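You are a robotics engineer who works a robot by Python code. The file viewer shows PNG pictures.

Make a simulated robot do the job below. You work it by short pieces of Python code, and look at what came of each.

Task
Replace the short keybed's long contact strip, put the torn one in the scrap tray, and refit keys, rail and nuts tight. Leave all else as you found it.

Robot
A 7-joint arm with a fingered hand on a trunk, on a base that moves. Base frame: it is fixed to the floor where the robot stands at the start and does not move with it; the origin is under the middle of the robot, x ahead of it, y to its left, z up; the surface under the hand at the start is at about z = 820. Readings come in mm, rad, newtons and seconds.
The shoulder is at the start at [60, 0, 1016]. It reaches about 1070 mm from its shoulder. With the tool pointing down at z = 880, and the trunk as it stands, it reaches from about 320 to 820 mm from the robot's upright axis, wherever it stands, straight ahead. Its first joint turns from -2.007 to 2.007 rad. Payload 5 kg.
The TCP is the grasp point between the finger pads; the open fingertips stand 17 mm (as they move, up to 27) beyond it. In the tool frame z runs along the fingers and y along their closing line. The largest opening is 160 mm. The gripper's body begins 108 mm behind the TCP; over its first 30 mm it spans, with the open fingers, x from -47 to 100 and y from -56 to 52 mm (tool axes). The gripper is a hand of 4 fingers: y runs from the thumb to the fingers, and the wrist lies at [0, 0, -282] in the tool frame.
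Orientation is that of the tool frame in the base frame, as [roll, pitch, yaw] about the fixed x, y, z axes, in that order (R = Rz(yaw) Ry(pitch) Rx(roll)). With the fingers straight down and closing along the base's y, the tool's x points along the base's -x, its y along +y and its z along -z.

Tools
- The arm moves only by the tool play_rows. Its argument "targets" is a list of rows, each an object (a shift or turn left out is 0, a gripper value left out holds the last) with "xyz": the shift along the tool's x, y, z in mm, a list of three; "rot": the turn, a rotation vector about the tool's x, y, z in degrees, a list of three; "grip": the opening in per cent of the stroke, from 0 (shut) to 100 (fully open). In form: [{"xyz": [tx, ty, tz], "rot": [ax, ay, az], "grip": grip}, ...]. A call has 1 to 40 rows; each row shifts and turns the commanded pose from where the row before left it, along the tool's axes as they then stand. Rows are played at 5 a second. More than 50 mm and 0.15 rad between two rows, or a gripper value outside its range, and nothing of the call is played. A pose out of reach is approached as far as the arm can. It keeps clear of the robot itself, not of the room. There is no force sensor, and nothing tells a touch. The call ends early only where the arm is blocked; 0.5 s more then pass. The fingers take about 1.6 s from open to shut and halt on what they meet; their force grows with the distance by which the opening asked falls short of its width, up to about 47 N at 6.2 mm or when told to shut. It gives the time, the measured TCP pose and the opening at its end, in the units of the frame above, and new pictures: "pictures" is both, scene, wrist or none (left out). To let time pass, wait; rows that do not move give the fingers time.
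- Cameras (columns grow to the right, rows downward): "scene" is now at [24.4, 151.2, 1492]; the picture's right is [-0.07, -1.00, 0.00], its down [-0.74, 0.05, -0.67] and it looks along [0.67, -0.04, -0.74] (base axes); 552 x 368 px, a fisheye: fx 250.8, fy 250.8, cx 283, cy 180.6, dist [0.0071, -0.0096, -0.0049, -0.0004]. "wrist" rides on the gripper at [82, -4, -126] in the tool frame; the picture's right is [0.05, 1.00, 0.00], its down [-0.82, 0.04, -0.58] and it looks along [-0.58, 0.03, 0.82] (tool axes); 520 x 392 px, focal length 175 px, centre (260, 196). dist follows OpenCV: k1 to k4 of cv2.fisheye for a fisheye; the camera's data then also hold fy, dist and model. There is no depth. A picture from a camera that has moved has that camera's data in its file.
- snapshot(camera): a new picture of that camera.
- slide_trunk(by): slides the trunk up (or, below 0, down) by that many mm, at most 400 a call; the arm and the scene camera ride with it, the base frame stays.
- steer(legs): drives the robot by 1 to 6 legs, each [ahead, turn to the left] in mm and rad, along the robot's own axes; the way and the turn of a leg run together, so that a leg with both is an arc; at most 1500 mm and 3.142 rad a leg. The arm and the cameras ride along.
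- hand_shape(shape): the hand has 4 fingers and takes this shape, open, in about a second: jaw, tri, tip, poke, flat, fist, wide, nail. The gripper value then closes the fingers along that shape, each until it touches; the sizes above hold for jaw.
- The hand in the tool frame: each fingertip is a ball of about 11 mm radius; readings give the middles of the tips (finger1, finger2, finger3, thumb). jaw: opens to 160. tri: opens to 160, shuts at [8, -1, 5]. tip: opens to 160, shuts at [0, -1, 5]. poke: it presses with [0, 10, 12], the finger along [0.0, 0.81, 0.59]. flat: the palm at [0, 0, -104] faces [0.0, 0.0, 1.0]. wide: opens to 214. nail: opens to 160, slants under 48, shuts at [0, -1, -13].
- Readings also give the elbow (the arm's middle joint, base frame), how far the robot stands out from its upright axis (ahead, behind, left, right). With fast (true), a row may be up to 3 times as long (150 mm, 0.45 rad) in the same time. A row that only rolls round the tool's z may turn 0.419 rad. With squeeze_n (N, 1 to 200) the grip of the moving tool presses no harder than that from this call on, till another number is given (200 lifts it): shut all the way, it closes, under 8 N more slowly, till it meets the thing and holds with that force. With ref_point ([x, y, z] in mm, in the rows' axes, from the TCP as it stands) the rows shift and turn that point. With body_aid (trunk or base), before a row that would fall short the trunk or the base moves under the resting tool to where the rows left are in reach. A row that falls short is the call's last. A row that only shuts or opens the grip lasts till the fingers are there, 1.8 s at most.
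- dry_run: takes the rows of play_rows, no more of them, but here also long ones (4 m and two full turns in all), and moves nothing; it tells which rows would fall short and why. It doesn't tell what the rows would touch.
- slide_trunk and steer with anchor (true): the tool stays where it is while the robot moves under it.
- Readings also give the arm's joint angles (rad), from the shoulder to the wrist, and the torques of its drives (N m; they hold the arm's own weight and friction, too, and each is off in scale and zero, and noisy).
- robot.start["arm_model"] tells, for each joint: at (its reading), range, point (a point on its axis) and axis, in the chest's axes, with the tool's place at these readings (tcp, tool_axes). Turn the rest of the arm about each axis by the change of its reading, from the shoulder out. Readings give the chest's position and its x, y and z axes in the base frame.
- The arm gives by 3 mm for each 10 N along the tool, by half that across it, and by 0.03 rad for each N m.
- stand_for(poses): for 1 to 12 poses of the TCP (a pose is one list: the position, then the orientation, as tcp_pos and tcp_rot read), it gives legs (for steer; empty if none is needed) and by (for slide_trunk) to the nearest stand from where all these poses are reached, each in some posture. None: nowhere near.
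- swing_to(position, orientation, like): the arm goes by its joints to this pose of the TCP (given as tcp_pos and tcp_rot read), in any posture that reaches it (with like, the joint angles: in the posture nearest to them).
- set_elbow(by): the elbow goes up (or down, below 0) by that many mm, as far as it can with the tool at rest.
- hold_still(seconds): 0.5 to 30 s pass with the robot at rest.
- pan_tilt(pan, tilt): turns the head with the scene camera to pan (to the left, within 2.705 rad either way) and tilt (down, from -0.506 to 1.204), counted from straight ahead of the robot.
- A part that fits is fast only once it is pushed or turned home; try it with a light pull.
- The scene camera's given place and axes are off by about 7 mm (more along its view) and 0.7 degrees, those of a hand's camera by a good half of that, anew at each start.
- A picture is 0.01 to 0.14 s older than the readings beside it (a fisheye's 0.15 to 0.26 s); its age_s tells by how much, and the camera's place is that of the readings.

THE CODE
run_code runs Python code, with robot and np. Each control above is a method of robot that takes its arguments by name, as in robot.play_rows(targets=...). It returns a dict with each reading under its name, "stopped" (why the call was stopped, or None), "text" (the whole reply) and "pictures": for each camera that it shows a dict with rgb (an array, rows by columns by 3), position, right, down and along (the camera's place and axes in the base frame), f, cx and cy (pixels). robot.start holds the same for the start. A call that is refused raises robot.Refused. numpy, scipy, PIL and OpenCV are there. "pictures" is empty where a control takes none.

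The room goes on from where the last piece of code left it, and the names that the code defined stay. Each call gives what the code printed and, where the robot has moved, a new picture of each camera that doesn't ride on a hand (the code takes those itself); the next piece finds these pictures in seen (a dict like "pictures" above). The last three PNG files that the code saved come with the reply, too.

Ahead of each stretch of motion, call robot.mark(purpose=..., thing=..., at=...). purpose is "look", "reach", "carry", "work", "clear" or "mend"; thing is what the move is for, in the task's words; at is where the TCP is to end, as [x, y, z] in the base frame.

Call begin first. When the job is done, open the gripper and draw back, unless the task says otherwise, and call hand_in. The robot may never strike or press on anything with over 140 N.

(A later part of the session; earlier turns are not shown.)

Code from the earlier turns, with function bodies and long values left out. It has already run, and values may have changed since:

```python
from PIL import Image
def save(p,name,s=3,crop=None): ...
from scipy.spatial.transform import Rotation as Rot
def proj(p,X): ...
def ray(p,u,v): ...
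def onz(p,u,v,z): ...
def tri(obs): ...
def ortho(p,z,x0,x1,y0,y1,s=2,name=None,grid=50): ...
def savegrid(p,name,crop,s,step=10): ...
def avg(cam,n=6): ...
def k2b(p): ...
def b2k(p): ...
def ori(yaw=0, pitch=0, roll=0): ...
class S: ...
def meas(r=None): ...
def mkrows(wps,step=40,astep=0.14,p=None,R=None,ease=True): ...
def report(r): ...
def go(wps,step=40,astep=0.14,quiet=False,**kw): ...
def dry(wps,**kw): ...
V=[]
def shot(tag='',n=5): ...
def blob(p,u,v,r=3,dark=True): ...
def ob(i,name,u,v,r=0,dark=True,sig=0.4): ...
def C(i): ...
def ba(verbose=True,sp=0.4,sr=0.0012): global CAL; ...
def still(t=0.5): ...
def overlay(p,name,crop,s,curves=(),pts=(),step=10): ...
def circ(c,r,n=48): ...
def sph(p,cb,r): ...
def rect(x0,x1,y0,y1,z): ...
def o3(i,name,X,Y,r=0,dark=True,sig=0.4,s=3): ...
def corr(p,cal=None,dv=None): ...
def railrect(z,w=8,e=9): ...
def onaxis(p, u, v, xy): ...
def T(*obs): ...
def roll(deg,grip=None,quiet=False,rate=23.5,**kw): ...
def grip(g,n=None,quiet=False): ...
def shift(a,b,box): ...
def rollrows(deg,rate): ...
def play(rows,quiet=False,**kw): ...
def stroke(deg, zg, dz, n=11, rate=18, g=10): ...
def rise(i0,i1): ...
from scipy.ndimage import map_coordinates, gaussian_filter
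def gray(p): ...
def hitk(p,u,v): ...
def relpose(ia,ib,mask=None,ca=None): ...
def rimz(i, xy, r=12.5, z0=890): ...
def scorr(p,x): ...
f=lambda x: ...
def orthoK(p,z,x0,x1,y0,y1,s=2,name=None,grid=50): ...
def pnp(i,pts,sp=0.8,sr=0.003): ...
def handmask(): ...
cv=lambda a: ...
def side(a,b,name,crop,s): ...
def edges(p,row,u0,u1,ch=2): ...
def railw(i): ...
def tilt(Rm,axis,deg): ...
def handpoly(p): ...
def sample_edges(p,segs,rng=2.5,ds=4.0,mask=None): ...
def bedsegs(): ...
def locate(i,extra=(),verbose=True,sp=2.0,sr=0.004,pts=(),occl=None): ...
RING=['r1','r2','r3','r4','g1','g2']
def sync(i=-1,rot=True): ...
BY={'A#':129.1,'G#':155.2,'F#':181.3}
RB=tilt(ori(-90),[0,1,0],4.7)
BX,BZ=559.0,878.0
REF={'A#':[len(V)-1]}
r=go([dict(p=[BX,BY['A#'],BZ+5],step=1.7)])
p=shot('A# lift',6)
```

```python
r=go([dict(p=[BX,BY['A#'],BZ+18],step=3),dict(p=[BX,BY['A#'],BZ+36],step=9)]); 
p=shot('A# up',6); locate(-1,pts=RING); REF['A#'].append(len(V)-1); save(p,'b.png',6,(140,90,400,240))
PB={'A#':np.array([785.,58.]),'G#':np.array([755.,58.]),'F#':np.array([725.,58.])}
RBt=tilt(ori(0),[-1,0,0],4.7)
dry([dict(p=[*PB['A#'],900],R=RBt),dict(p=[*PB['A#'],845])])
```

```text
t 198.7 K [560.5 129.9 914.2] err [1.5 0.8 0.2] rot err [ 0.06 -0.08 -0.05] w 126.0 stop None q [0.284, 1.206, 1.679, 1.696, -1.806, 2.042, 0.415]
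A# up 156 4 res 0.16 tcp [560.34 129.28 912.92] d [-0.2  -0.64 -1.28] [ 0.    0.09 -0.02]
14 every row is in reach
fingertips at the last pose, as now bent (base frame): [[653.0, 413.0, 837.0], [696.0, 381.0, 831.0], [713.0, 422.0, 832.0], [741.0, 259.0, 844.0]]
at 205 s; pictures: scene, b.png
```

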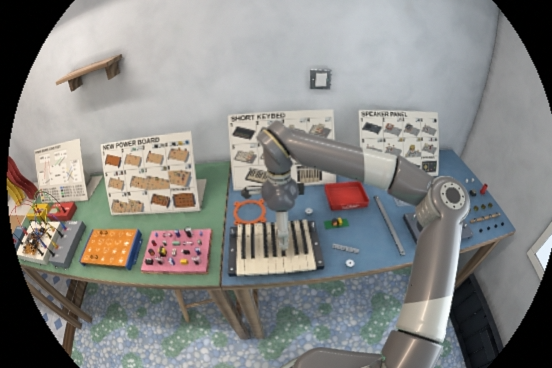

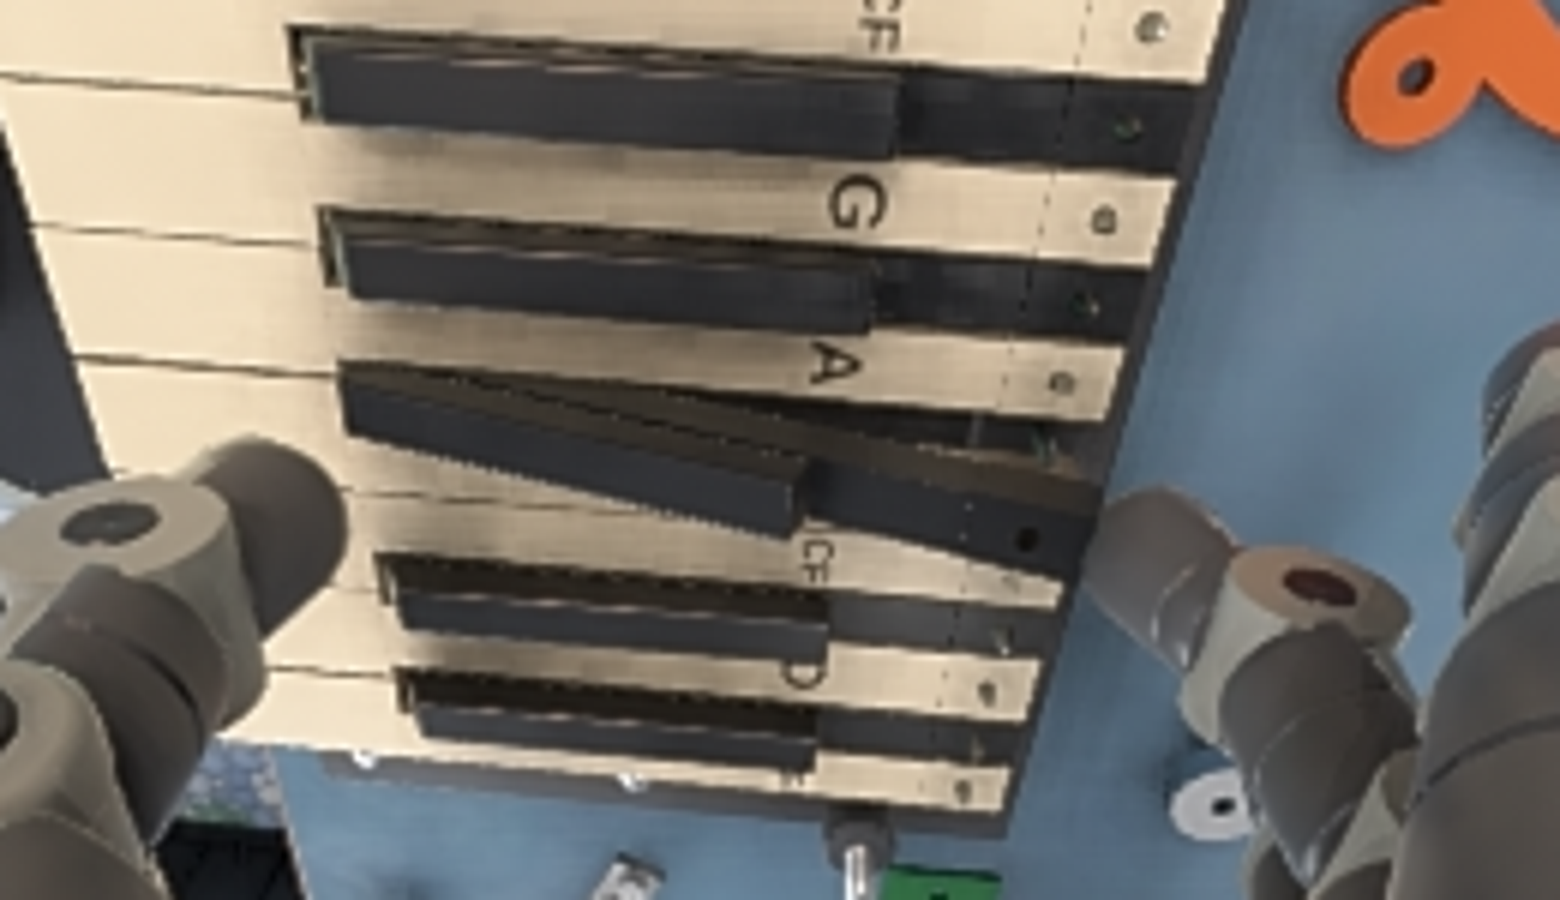

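```python
r=still(); print(r['fingertips'],r['joint torques'])
p=shot('A# leaning',10); locate(-1,pts=RING)
q=dict(p); q['rgb']=(255*(p['rgb']/255.)**0.55).astype(np.uint8)
savegrid(q,'a.png',(180,135,350,205),10)
sc=avg('scene',8); q=dict(sc); q['rgb']=(255*(sc['rgb']/255.)**0.7).astype(np.uint8); save(q,'s.png',14,(240,200,330,280))
```

```text
t 207.1 K [560.7 129.8 913.8] err [ 1.7  0.7 -0.2] rot err [ 0.06 -0.08 -0.05] w 124.2 stop None q [0.284, 1.206, 1.677, 1.696, -1.806, 2.042, 0.414]
[[29.8, 107.0, -1.4], [0.3, 63.4, 7.8], [-30.3, 95.3, 3.8], [0.0, -67.9, 5.6]] [-0.81, -23.83, 8.71, -1.62, 0.93, 0.35, 0.18]
A# leaning 156 4 res 0.19 tcp [560.39 129.22 912.88] d [-0.3  -0.53 -0.92] [0.08 0.07 0.  ]
at 219 s; pictures: scene, a.png, s.png
```

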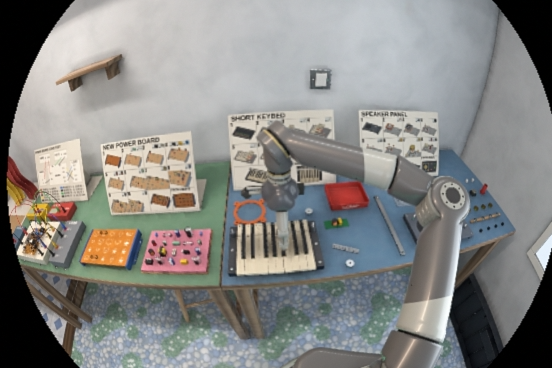

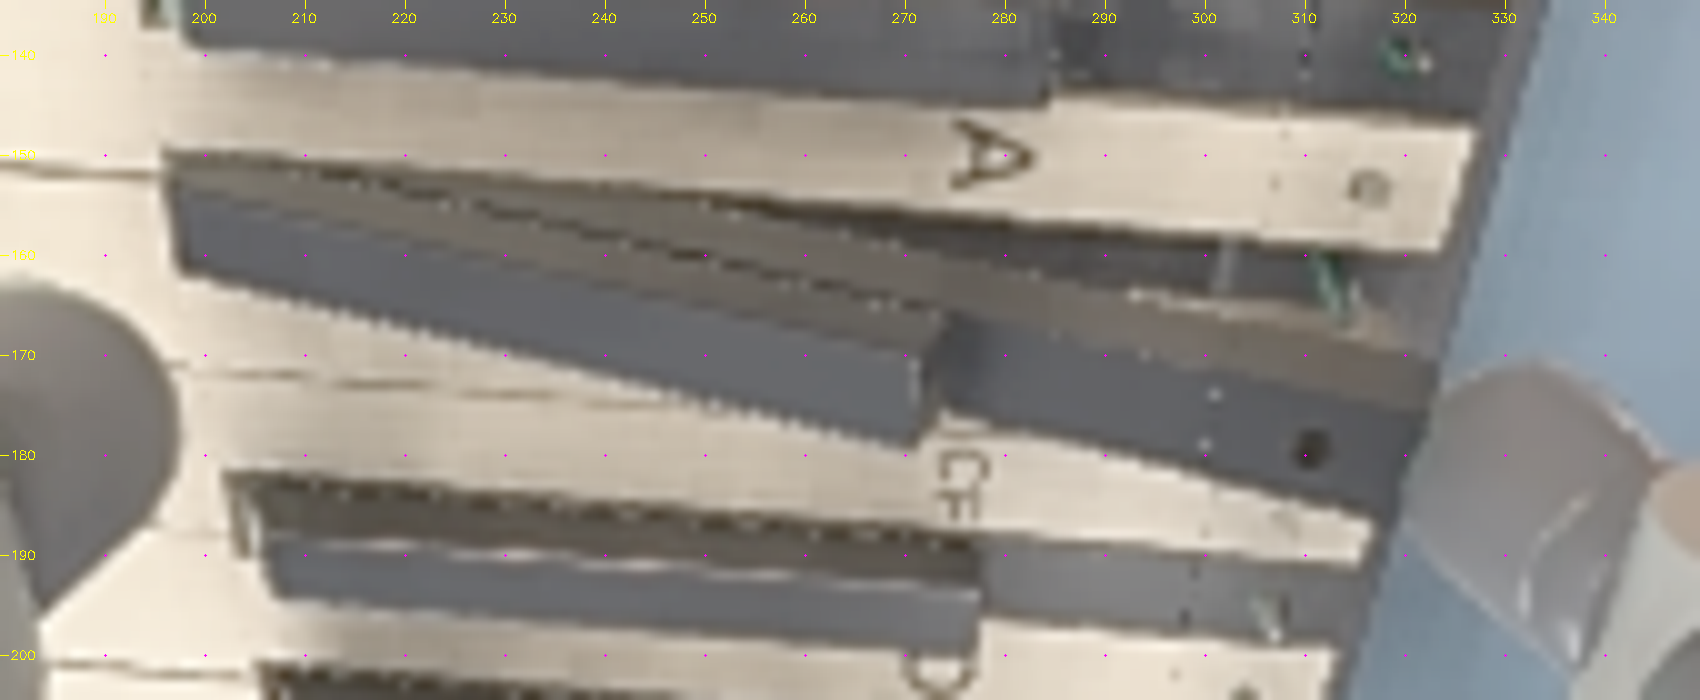

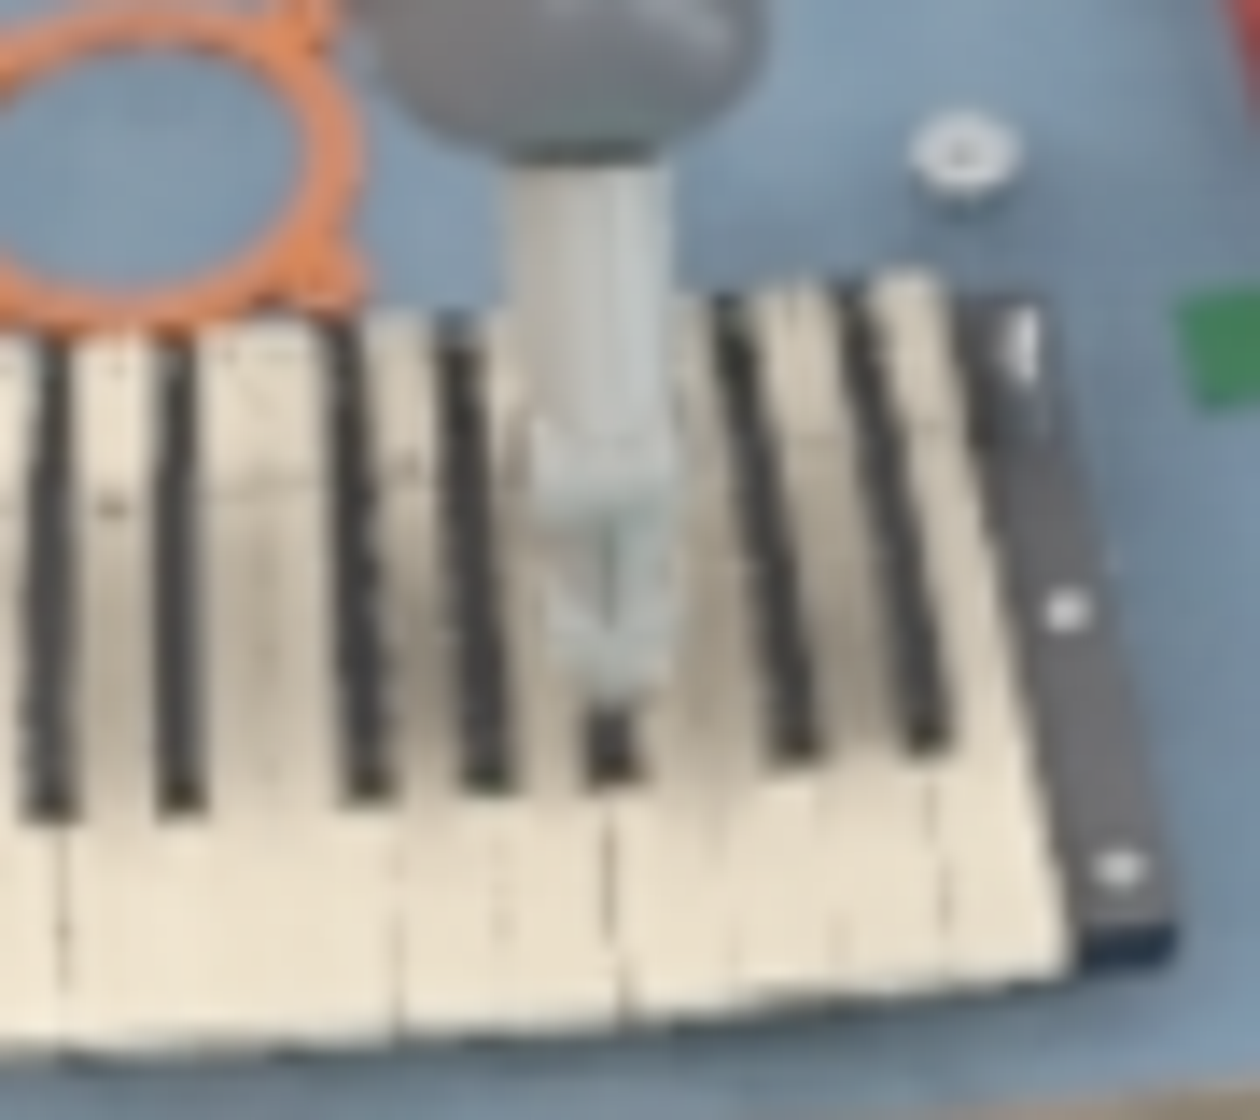

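```python
def ony(p,u,v,y):
    d=b2k(ray(p,u,v)); o=b2k(p['position']); return o+d*(y-o[1])/d[1]
p=C(-1)
for n,uv,y in [('front top R',(197.7,162),124.9),('step top R',(271.2,179.2),124.9),('step top L',(271.8,170.2),133.3),('hole',(310.4,179.4),129.1),('rear top R',(319.5,187),123.4),('rear top L',(322.3,175.8),134.8),('rear bot L',(323.3,170.2),134.8),('pin base',(311.3,160),129.1),('pin tip',(315,165),129.1)]: print(n,ony(p,*uv,y))
print('finger',b2k(p['tp']+p['tR']@[0,63.4,7]),'thumb',b2k(p['tp']+p['tR']@[0,-67.9,5.3]))
p=C(REF['A#'][0])
for n,uv,y in [('front top R',(140+299/6-.5,90+545/6-.5),124.9),('step top R',(140+862/6-.5,90+589/6-.5),124.9),('front base L',(140+280/6-.5,90+450/6-.5),134.8)]: print(n,ony(p,*uv,y))
```

```text
front top R [489.78 124.9  873.68]
step top R [569.   124.9  897.46]
step top L [568.79 133.3  895.56]
hole [604.3  129.1  899.32]
rear top R [613.38 123.4  901.79]
rear top L [613.11 134.8  901.48]
rear bot L [616.35 134.8  890.13]
pin base [612.  129.1 854.7]
pin tip [613.93 129.1  867.25]
finger [623.   129.2  900.72] thumb [492.28 129.28 913.14]
front top R [495.3  124.9  877.24]
step top R [578.06 124.9  876.15]
front base L [489.89 134.8  866.85]
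at 219 s; pictures: none, as the robot has not moved
```

```python
robot.mark(purpose='mend',thing='black key A#',at=list(k2b([565.5,129.1,891])))
sync(-1,rot=False)
r=go([dict(p=[563.4,129.1,903],step=3.5),dict(p=[566,129.1,891.5],step=3)]); print(r['fingertips'],r['joint torques'])
def gam(p,g=0.6):
    q=dict(p); q['rgb']=(255*(p['rgb']/255.)**g).astype(np.uint8); return q
p=shot('A# lower',2); savegrid(gam(p),'a.png',(170,135,350,205),9)
r=grip(88)
p=shot('A# let',5); locate(-1,pts=RING); savegrid(gam(p),'b.png',(170,135,350,205),9)
```

```text
t 221.8 K [564.6 128.6 891.3] err [-1.4 -0.5 -0.2] rot err [ 0.06 -0.08 -0.05] w 122.4 stop None q [0.279, 1.232, 1.649, 1.702, -1.817, 2.005, 0.431]
[[29.8, 107.0, -1.4], [0.0, 61.7, 7.1], [-30.3, 95.3, 3.8], [-0.8, -66.8, 6.3]] [-0.83, -23.08, 8.74, -1.28, 0.78, 0.11, 0.27]
t 224.0 K [564.4 128.7 891.3] err [-1.6 -0.4 -0.2] rot err [0.06 0.09 0.07] w 141.5 stop None q [0.279, 1.232, 1.649, 1.702, -1.815, 2.005, 0.431]
   tips [0.0, 81.3, 7.2] [-0.2, -82.5, 3.8] tq [-0.62, -24.02, 8.58, -1.52, 0.05, -0.09, 0.14]
A# let 168 4 res 0.17 tcp [564.82 128.79 892.23] d [0.45 0.06 0.93] [-0.01 -0.09 -0.15]
at 224 s; pictures: scene, a.png, b.png
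```

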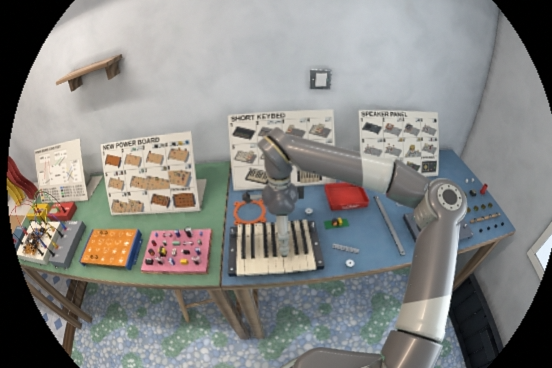

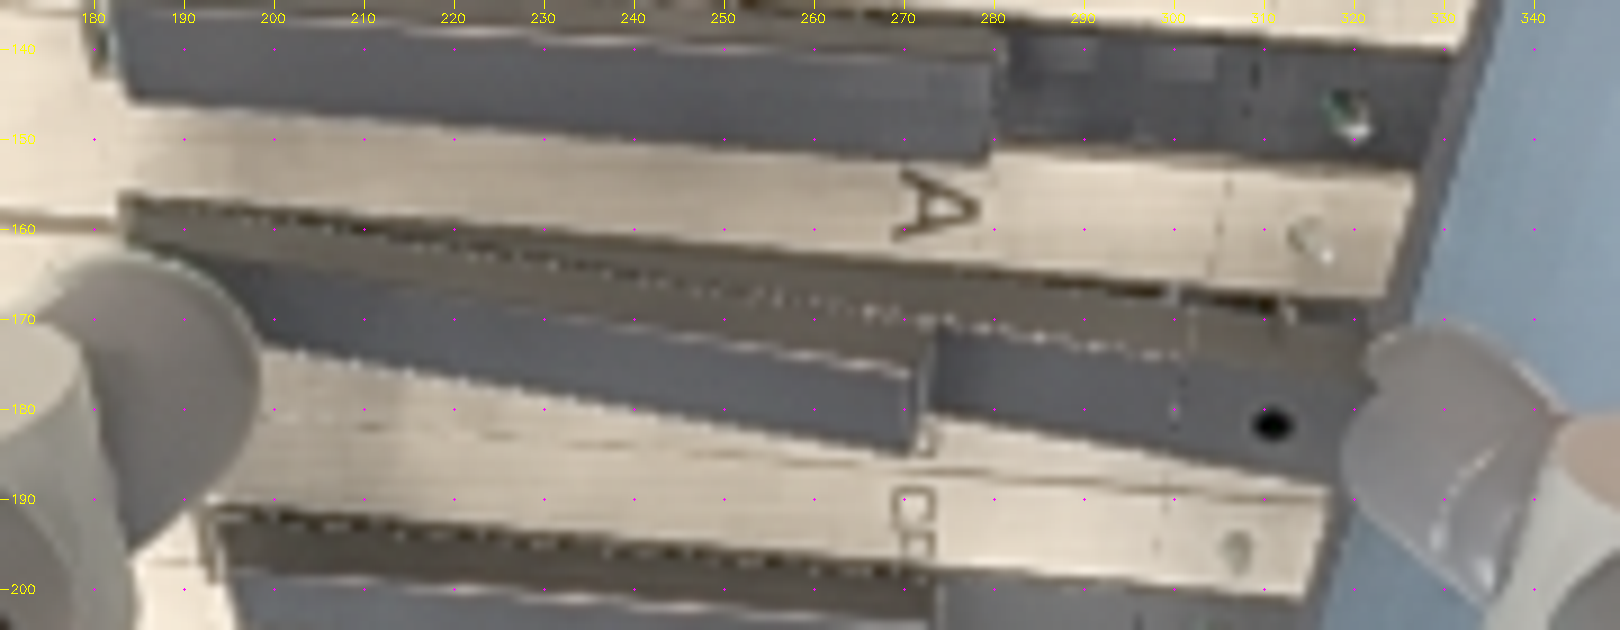

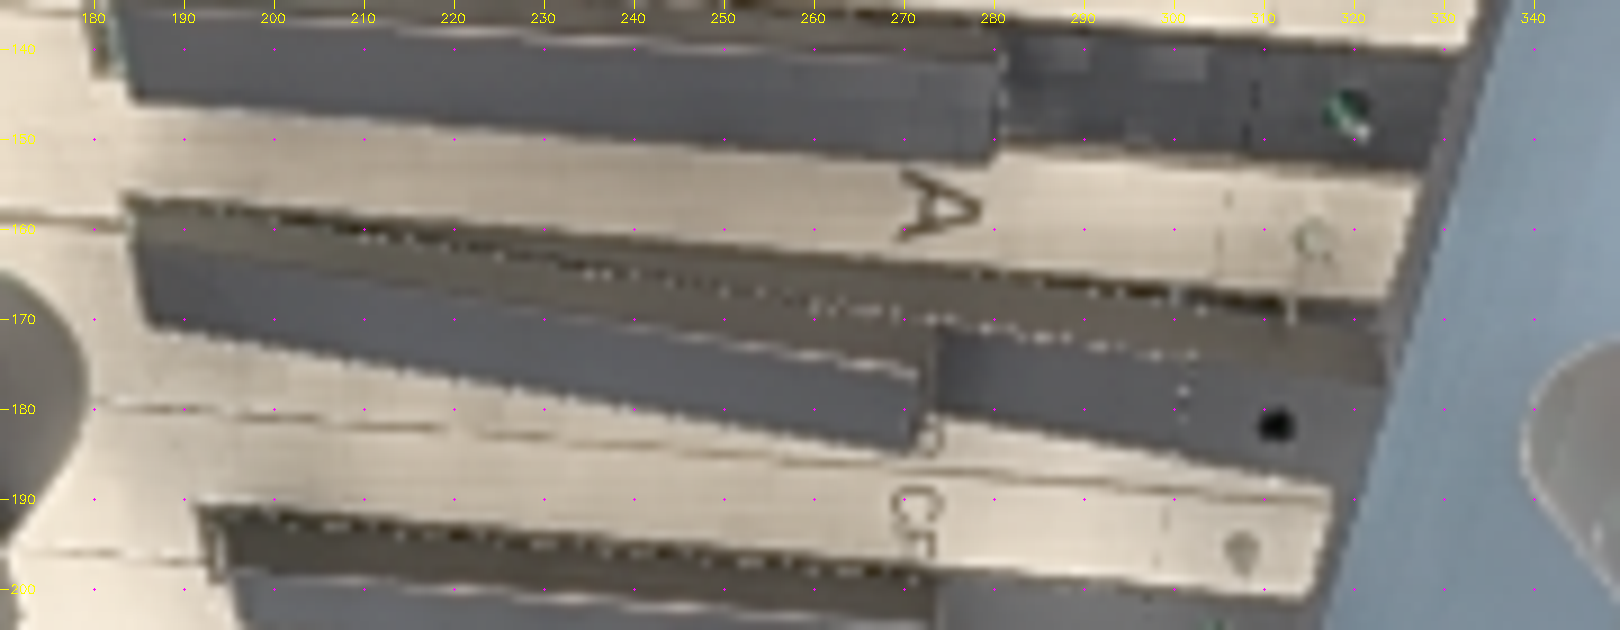

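```python
p=C(-1)
for n,uv,y in [('front top R',(186,170.5),124.9),('step top R',(271.2,185),124.9),('step top L',(271.7,176.5),133.3),('hole',(311.3,181.8),129.1),('rear top L',(323.3,177.5),134.8),('rear bot L',(323.8,170.3),134.8),('pin',(313,169),129.1)]: print(n,ony(p,*uv,y))
```

```text
front top R [490.82 124.9  874.31]
step top R [573.73 124.9  887.86]
step top L [573.45 133.3  887.61]
hole [608.65 129.1  883.74]
rear top L [617.47 134.8  884.71]
rear bot L [620.87 134.8  870.63]
pin [614.35 129.1  857.71]
at 224 s; pictures: none, as the robot has not moved
```

```python
sync(-1,rot=False)
robot.mark(purpose='mend',thing='black key A#',at=list(k2b([565,129.1,877.3])))
r=go([dict(p=[560,129.1,884],step=5),dict(p=[560,129.1,877.3],step=3.5),dict(p=[565,129.1,877.3],step=1)]); print(r['joint torques'])
p=shot('A# nudge',4); locate(-1,pts=RING); savegrid(gam(p),'b.png',(160,135,350,215),8)
```

```text
t 226.3 K [566.2 129.4 877.3] err [1.2 0.3 0. ] rot err [0.06 0.09 0.07] w 141.8 stop None q [0.278, 1.26, 1.639, 1.714, -1.836, 1.991, 0.447]
[-0.94, -24.17, 9.11, -1.54, -0.01, -0.23, 0.18]
A# nudge 164 4 res 0.18 tcp [564.84 129.41 877.77] d [-1.35  0.05  0.47] [-0.03 -0.06 -0.16]
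at 226 s; pictures: scene, b.png
```

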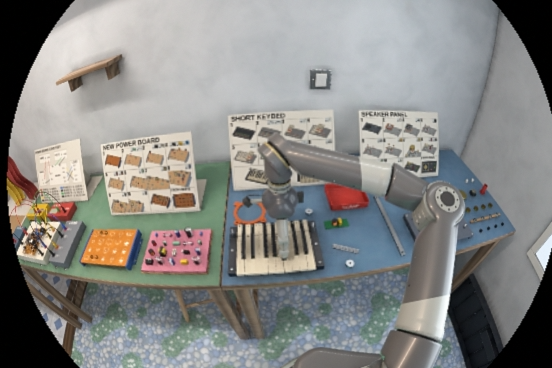

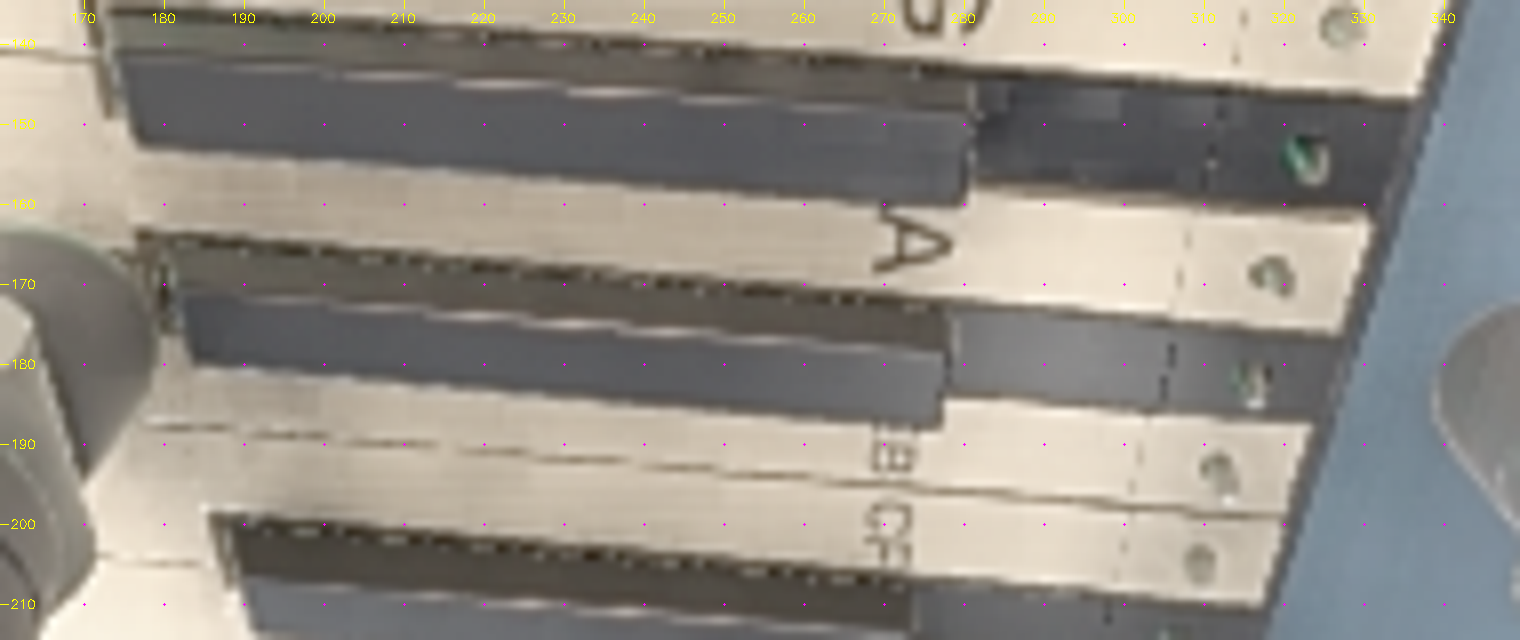

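```python
L_=lambda x,z:np.array([[x,41,z],[x,269,z]])
overlay(gam(C(5),0.45),'a.png',(150,95,275,175),12,[L_(622,866.6),L_(622,854.6),L_(622,844.7),L_(632,844.7)])
overlay(gam(C(20),0.45),'b.png',(255,100,375,210),11,[L_(622,866.6),L_(622,854.6),L_(622,844.7),L_(632,844.7)])
```

```text
at 226 s; pictures: a.png, b.png
```

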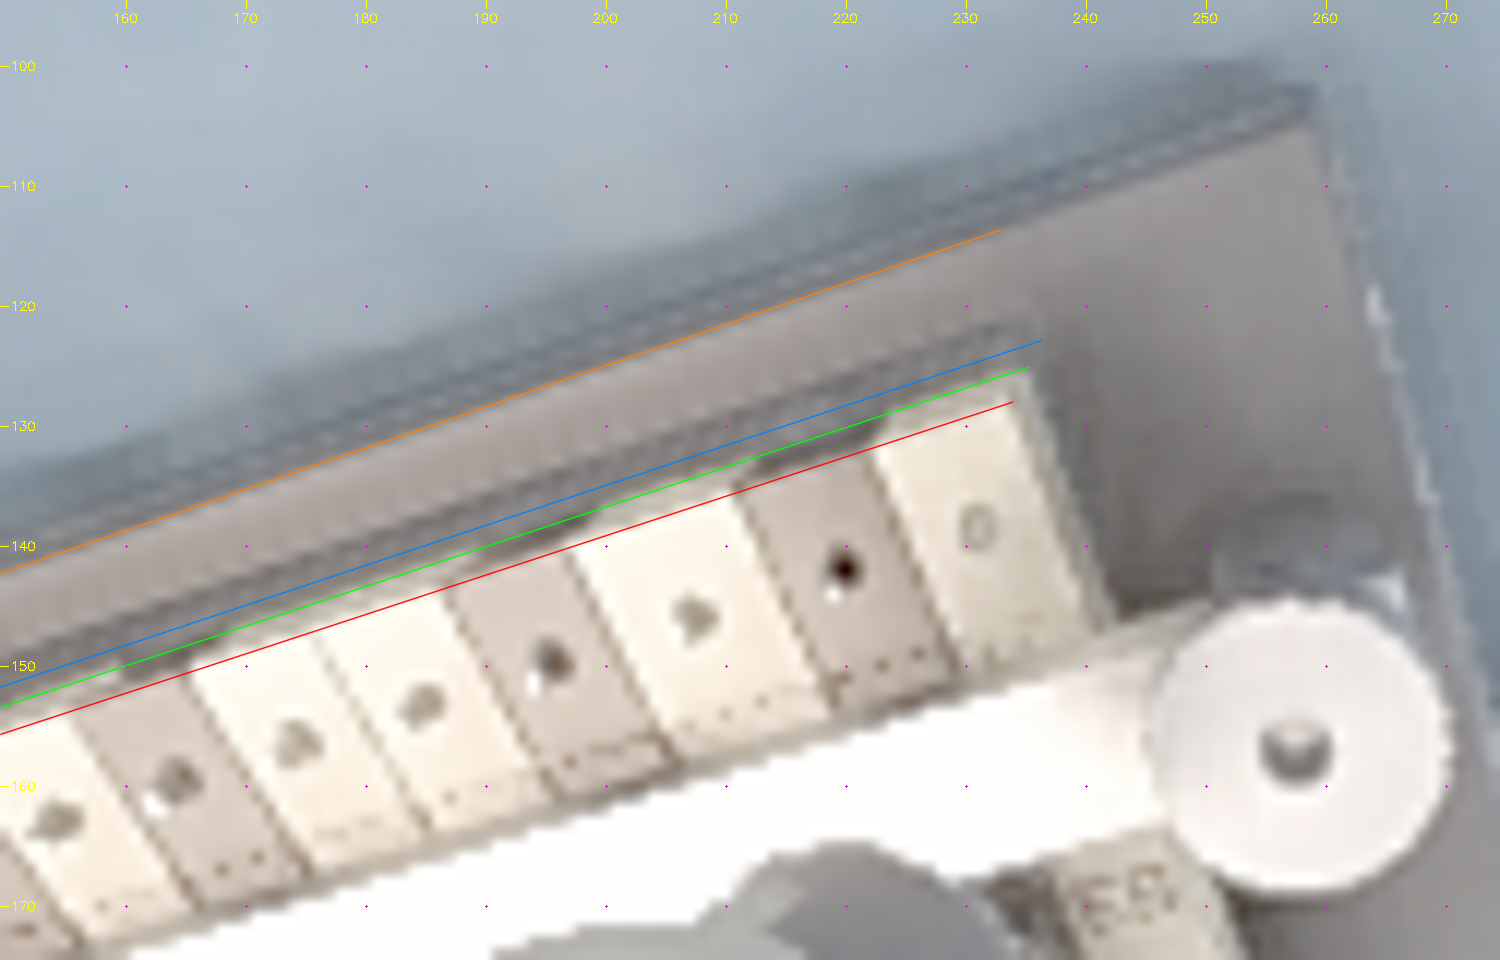

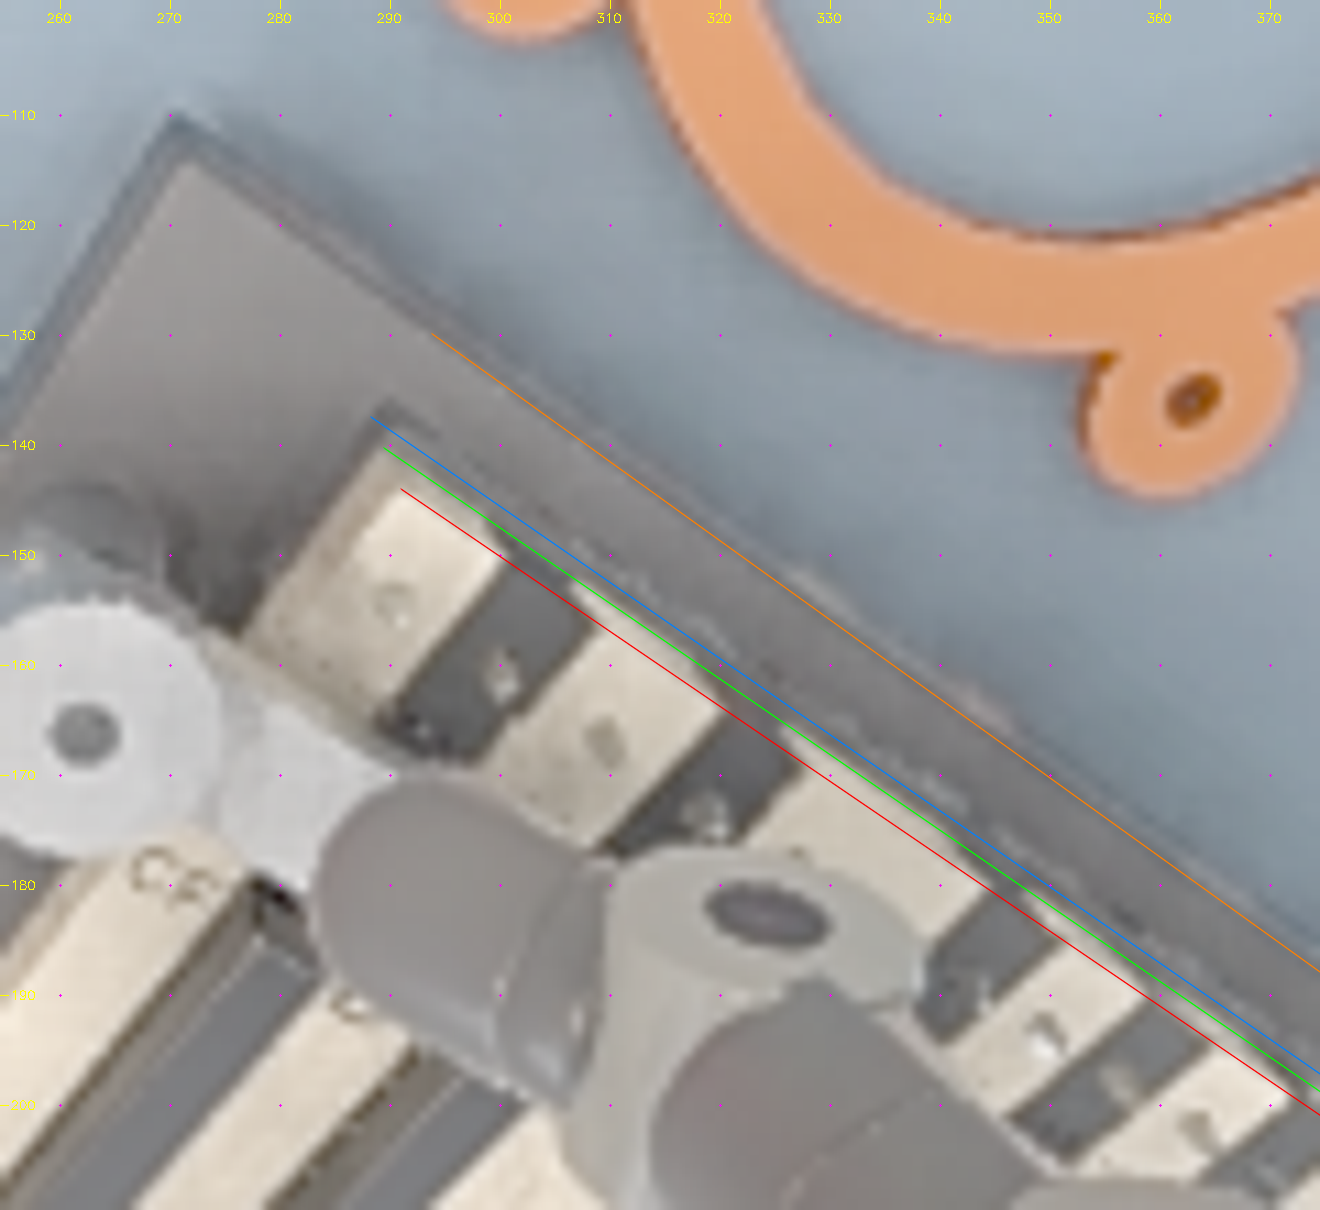

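```python
RB=tilt(ori(-90),[0,1,0],5.6); BX,BZ=559.3,876.6
sync(-1,rot=False)
robot.mark(purpose='reach',thing='black key A#',at=list(k2b([BX,BY['A#'],BZ])))
r=go([dict(p=[BX,BY['A#'],BZ],R=RB,step=3)])
p=shot('A# open',3); locate(-1,pts=RING)
r=grip(74,12)
p=shot('A# grip',3); locate(-1,pts=RING); REF['A#']=[len(V)-2,len(V)-1]
robot.mark(purpose='work',thing='black key A#',at=list(k2b([BX,BY['A#'],BZ+8])))
r=go([dict(p=[BX,BY['A#'],BZ+8],step=2.7)]); print(r['fingertips'],r['joint torques'])
seq=[shot('A# l0',1)]
for k in range(2):
    r=still(1.5); print(r['fingertips'],r['joint torques']); seq.append(shot('A# l',1))
def stack(ps,name,crop,s,g=0.6):
    Image.fromarray(np.vstack([np.array(Image.fromarray(gam(q,g)['rgb']).crop(crop).resize(((crop[2]-crop[0])*s,(crop[3]-crop[1])*s),Image.BICUBIC)) for q in ps])).save(name)
stack([V[REF['A#'][1]]]+seq,'a.png',(145,155,365,205),7)
```

```text
t 226.9 K [560.1 129.3 876.7] err [0.8 0.2 0.1] rot err [ 0.23 -0.07  0.01] w 141.8 stop None q [0.283, 1.262, 1.641, 1.723, -1.827, 1.995, 0.449]
A# open 162 3 res 0.2 tcp [559.94 128.6  876.26] d [-0.17 -0.73 -0.44] [-0.06  0.08 -0.13]
t 228.2 K [559.9 129.5 877.1] err [0.6 0.4 0.5] rot err [ 0.23  0.16 -0.05] w 125.8 stop None q [0.281, 1.262, 1.639, 1.719, -1.826, 1.998, 0.447]
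   tips [0.1, 71.4, 6.9] [1.0, -73.6, 4.7] tq [-0.67, -24.26, 8.55, -1.75, -0.14, -0.2, 0.23]
A# grip 155 3 res 0.19 tcp [559.47 128.75 876.77] d [-0.4  -0.78 -0.33] [-0.1   0.02 -0.06]
t 229.1 K [560.  128.7 885.1] err [ 0.7 -0.4  0.5] rot err [ 0.23 -0.07  0.01] w 131.4 stop None q [0.283, 1.246, 1.644, 1.714, -1.815, 2.004, 0.438]
[[29.6, 93.9, 4.7], [0.1, 71.4, 6.9], [-30.1, 94.0, 5.0], [0.0, -73.9, 4.1]] [-0.83, -24.74, 8.8, -1.26, 0.17, 0.08, 0.17]
t 230.6 K [560.  128.7 884.9] err [ 0.7 -0.4  0.3] rot err [ 0.23 -0.07  0.01] w 131.4 stop None q [0.281, 1.248, 1.644, 1.714, -1.817, 2.004, 0.44]
[[29.6, 93.9, 4.7], [0.1, 71.4, 6.9], [-30.1, 94.0, 5.0], [0.0, -73.9, 4.1]] [-0.65, -24.75, 8.3, -1.7, 0.1, -0.05, 0.23]
t 232.1 K [560.  128.7 884.9] err [ 0.7 -0.4  0.3] rot err [ 0.23 -0.07  0.01] w 131.4 stop None q [0.281, 1.248, 1.644, 1.714, -1.817, 2.004, 0.44]
[[29.6, 93.9, 4.7], [0.1, 71.4, 6.9], [-30.1, 94.0, 5.0], [0.0, -73.9, 4.1]] [-0.96, -24.67, 8.89, -1.97, 0.19, -0.15, 0.18]
at 232 s; pictures: scene, a.png
```

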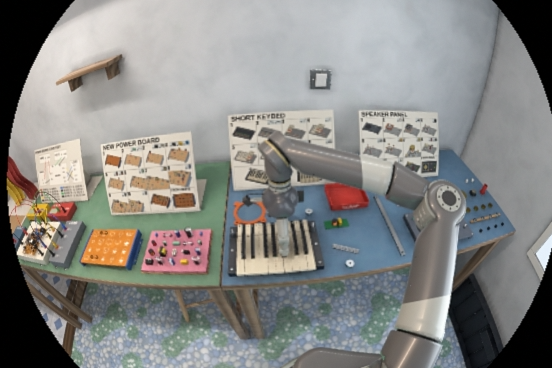

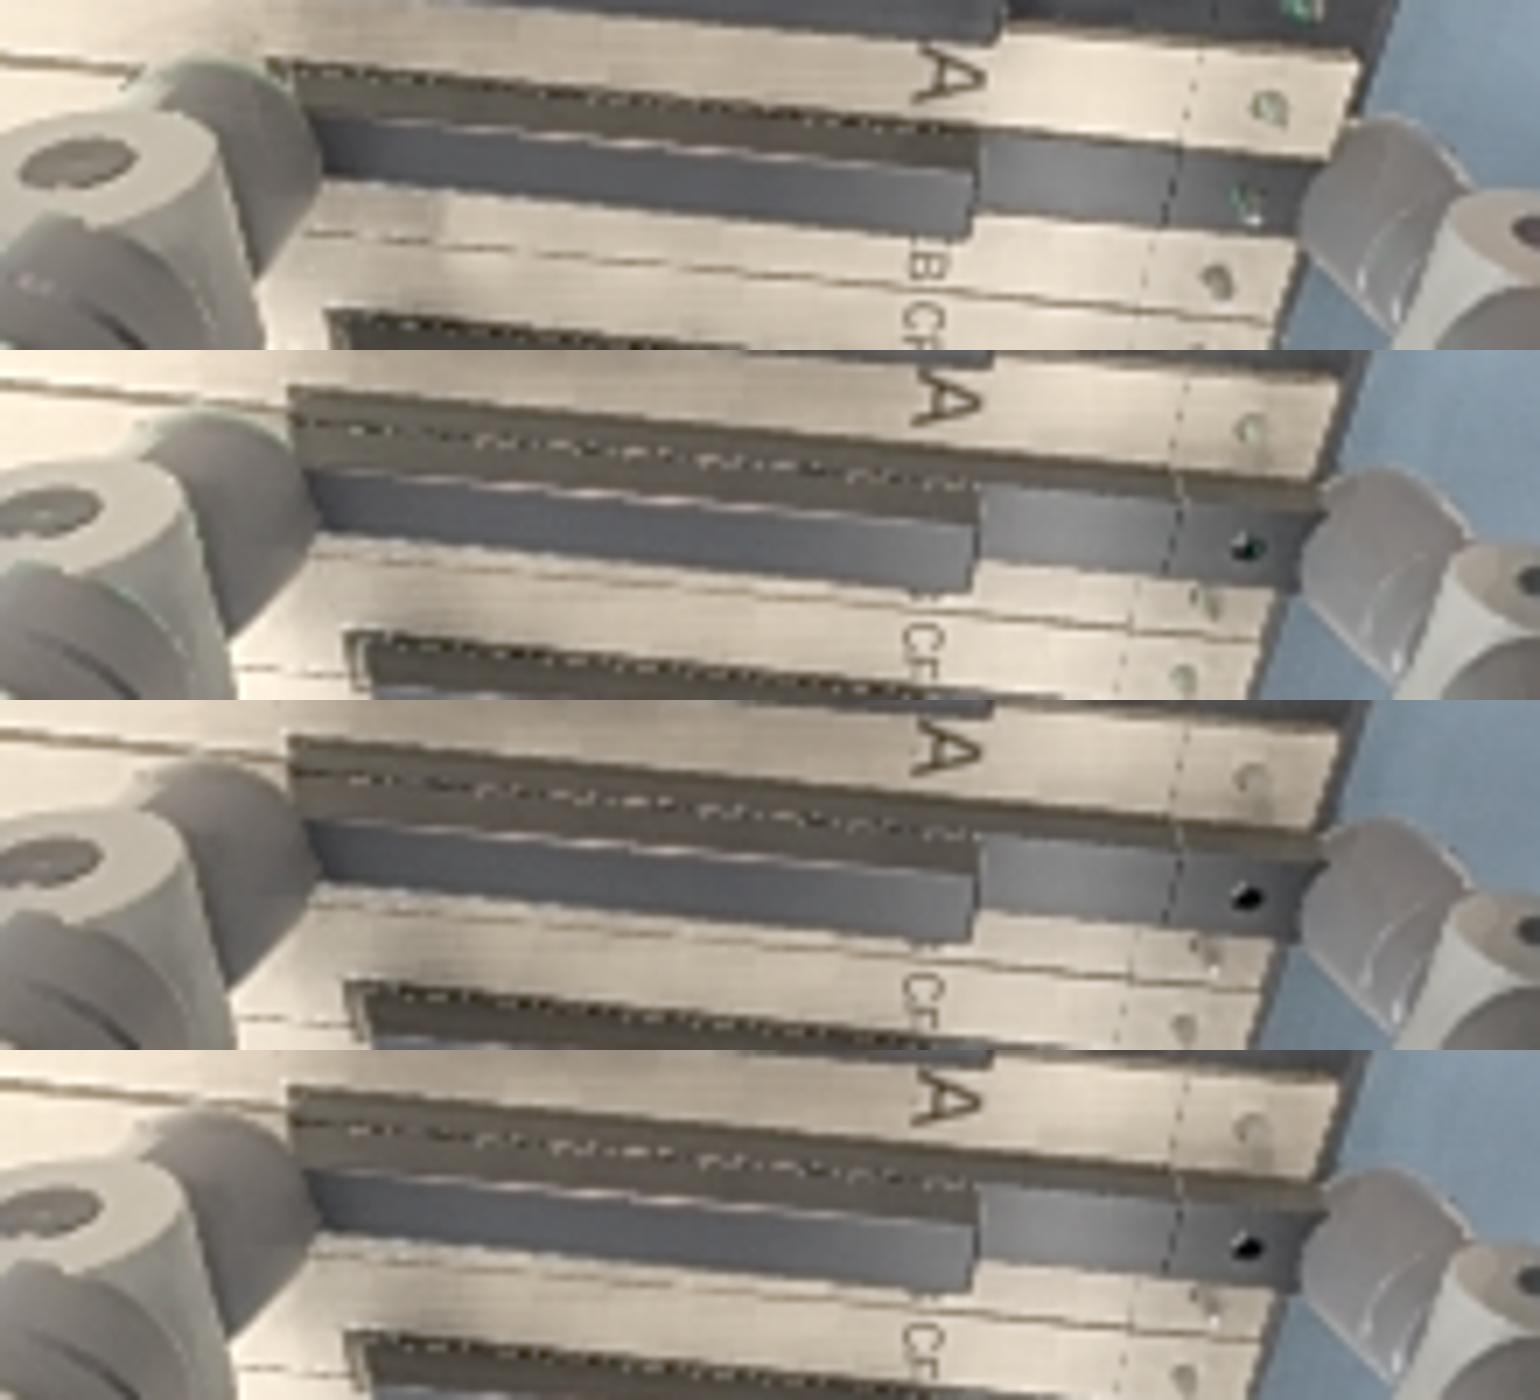

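```python
seq=[V[-1]]
def keyedge(p):
    g=p['rgb'].astype(float).mean(2); out=[]
    for u in (200,275):
        vs=np.arange(172,198,0.05); a=np.mean([map_coordinates(g,[vs+0.085*d,np.full_like(vs,u+d)],order=3) for d in range(-4,5)],0)
        out.append(round(vs[np.argmax(np.gradient(gaussian_filter(a,10)))],2))
    return out
e0=keyedge(V[-1]); print(e0)
for dz in (13,19):
    r=go([dict(p=[BX,BY['A#'],BZ+dz],step=2)]); seq.append(shot('A# l',2)); e=keyedge(V[-1]); print(e,r['fingertips'])
    if abs(e[0]-e0[0])>0.6: break
stack(seq,'a.png',(145,145,365,205),7)
```

```text
[np.float64(181.5), np.float64(189.3)]
t 233.0 K [558.2 128.8 889.9] err [-1.1 -0.3  0.3] rot err [ 0.23 -0.07  0.01] w 131.4 stop None q [0.281, 1.239, 1.648, 1.709, -1.81, 2.009, 0.435]
[np.float64(181.55), np.float64(189.35)] [[29.6, 93.9, 4.7], [0.1, 71.4, 6.9], [-30.1, 94.0, 5.0], [0.0, -73.9, 4.1]]
t 233.9 K [558.9 130.6 896.1] err [-0.4  1.5  0.5] rot err [ 0.23 -0.07  0.01] w 131.4 stop None q [0.283, 1.227, 1.653, 1.707, -1.801, 2.014, 0.431]
[np.float64(181.6), np.float64(189.05)] [[29.6, 93.9, 4.7], [0.1, 71.4, 6.9], [-30.1, 94.0, 5.0], [0.0, -73.9, 4.1]]
at 234 s; pictures: scene, a.png
```

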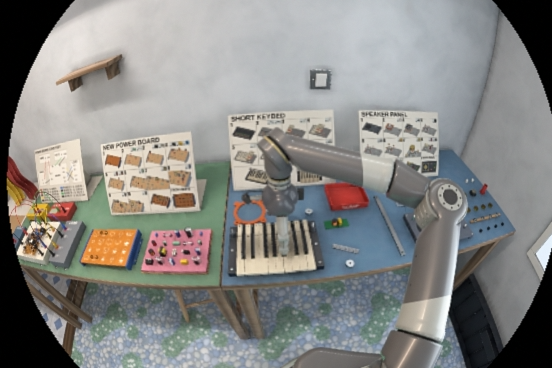

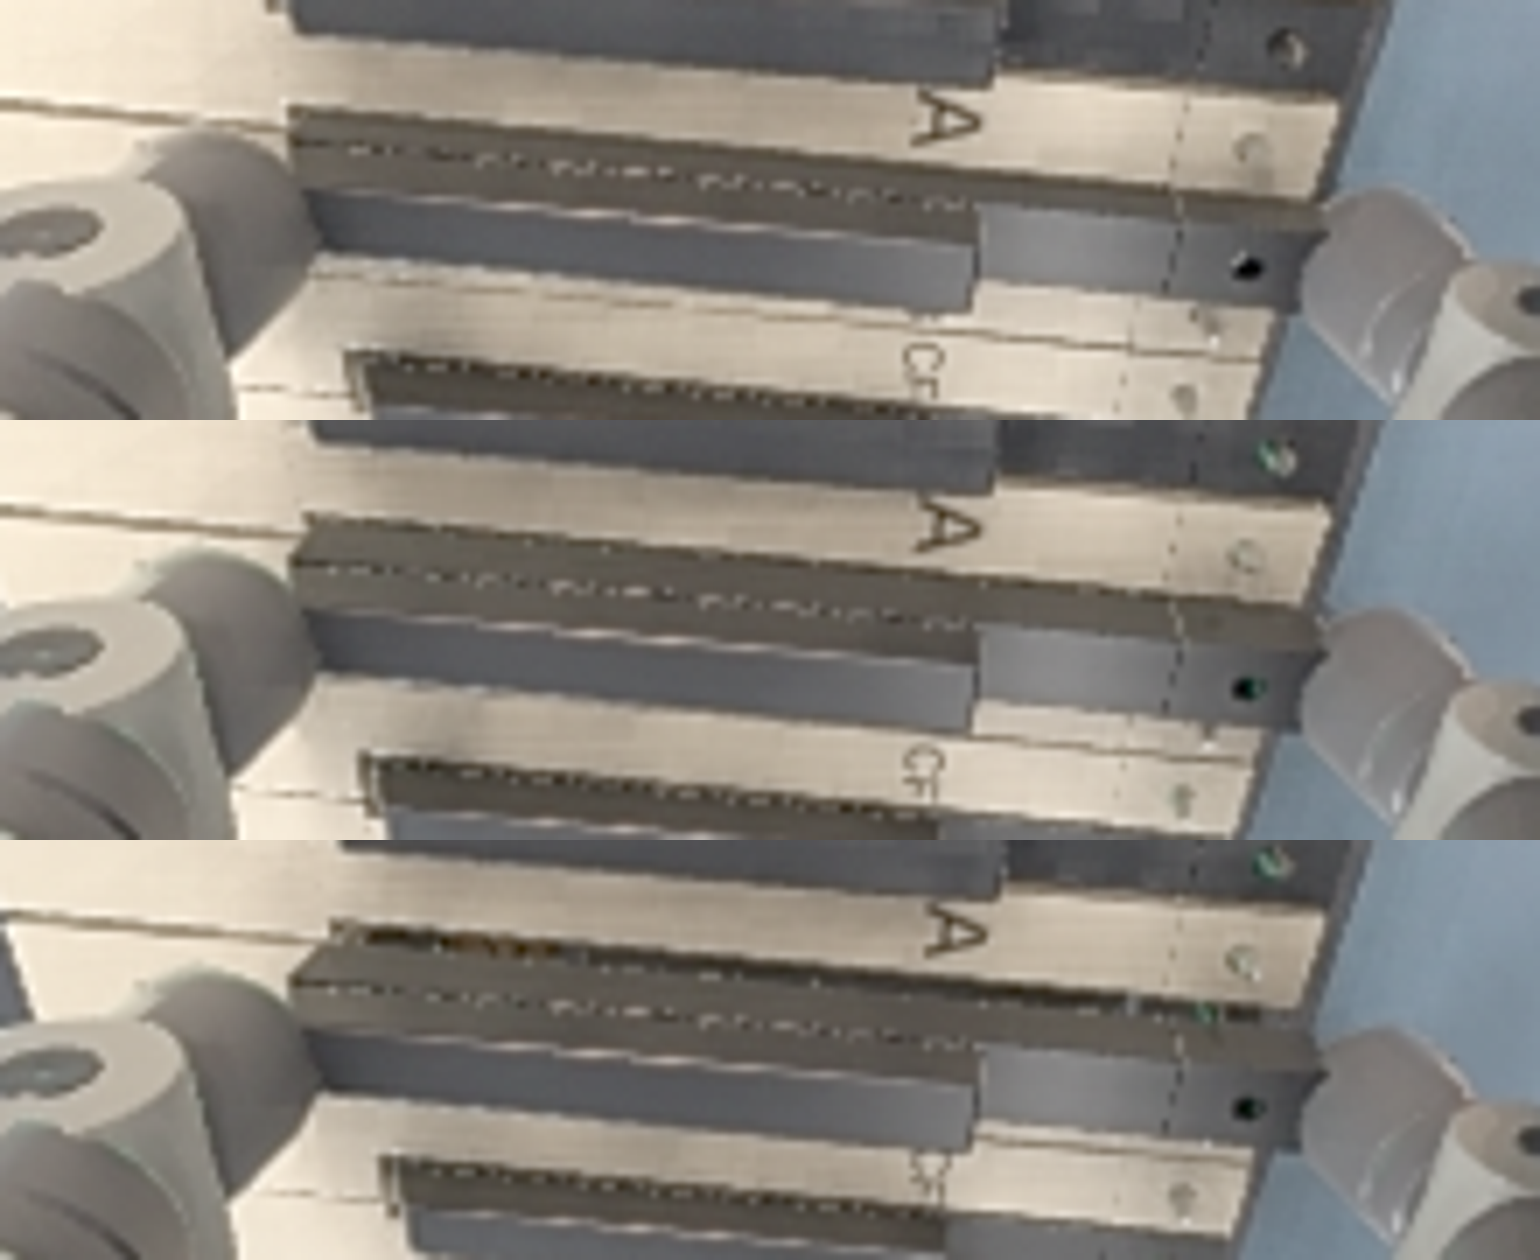

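```python
from scipy.ndimage import gaussian_filter1d
def flowrows(wps,v=160.,a=300.,w=0.6,rad=14.,p=None,R=None):
    # smooth path through wps (dicts p,R,g,v); v mm/s, w rad/s
    p=S.p.copy() if p is None else p; R=S.R.copy() if R is None else R
    Ps=[p];Qs=[Rot.from_matrix(R).as_quat()];Vs=[];Gs=[]; R0=R
    for wp in wps:
        q=k2b(wp['p']) if 'p' in wp else Ps[-1]; Q=wp.get('R',R0); rv=Rot.from_matrix(R0.T@Q).as_rotvec(); vv=wp.get('v',v)
        L=max(np.linalg.norm(q-Ps[-1]),np.linalg.norm(rv)*vv/w,0.5); n=int(np.ceil(L/0.5)); p0=Ps[-1]
        if 'g' in wp: Gs.append((len(Ps)-1,wp['g']))
        for i in range(1,n+1):
            Ps.append(p0+(q-p0)*i/n); u=Rot.from_matrix(R0@Rot.from_rotvec(rv*i/n).as_matrix()).as_quat(); Qs.append(u if u@Qs[-1]>0 else -u); Vs.append(vv)
        R0=Q
    X=np.c_[Ps,Qs]; n=len(X)
    if rad>0 and len(wps)>1:
        k=min(int(rad*2*3),n-1); Xp=np.r_[2*X[0]-X[k:0:-1],X,2*X[-1]-X[-2:-k-2:-1]]; X=gaussian_filter1d(Xp,min(rad*2,k/3),axis=0)[k:k+n]
    vel=np.r_[0,Vs]; vel[-1]=0
    for i in range(1,n): vel[i]=min(vel[i],np.sqrt(vel[i-1]**2+a))
    for i in range(n-2,-1,-1): vel[i]=min(vel[i],np.sqrt(vel[i+1]**2+a))
    t=np.r_[0,np.cumsum(1.0/np.maximum(vel[1:]+vel[:-1],np.sqrt(a)))]; m=max(1,int(np.ceil(t[-1]/0.2))); idx=np.interp(np.arange(1,m+1)/m*t[-1],t,np.arange(n))
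    rows=[]
    for s in idx:
        x=np.array([np.interp(s,np.arange(n),X[:,j]) for j in range(7)]); Rn=Rot.from_quat(x[3:]).as_matrix()
        row={'xyz':[float(c) for c in R.T@(x[:3]-p)],'rot':[float(c) for c in np.degrees(Rot.from_matrix(R.T@Rn).as_rotvec())]}
        while Gs and Gs[0][0]<s: row['grip']=float(Gs.pop(0)[1])
        rows.append(row); p,R=x[:3],Rn
    return rows
def flow(wps,v=160.,a=300.,w=0.6,rad=8.,quiet=False,**kw):
    rows=flowrows(wps,v,a,w,rad)
    assert max(np.linalg.norm(r_['xyz']) for r_ in rows)<50 and max(np.linalg.norm(r_['rot']) for r_ in rows)<8.59
    for i in range(0,len(rows),40):
        r=play(rows[i:i+40],quiet=True,**kw)
        if r['stopped']: break
    if not quiet: report(r)
    return r
RBt=tilt(ori(0),[-1,0,0],5.6)
robot.mark(purpose='carry',thing='black key A#',at=list(k2b([*PB['A#'],846.5])))
r=flow([dict(p=[BX,BY['A#'],918],v=60),dict(p=[*PB['A#'],905],R=RBt),dict(p=[*PB['A#'],853],v=70)],v=130,a=150)
p=shot('A# over table',3); print(keyedge(p),r['fingertips']); save(p,'a.png',3)
```

```text
t 240.6 K [786.3  58.3 852.8] err [ 1.3  0.3 -0.2] rot err [0.07 0.11 0.32] w 131.4 stop None q [-0.096, 1.255, 1.236, 0.826, -1.836, 1.955, -1.7]
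[np.float64(181.7), np.float64(188.75)] [[29.6, 93.9, 4.7], [0.1, 71.4, 6.9], [-30.1, 94.0, 5.0], [0.0, -73.9, 4.1]]
at 241 s; pictures: scene, a.png
```

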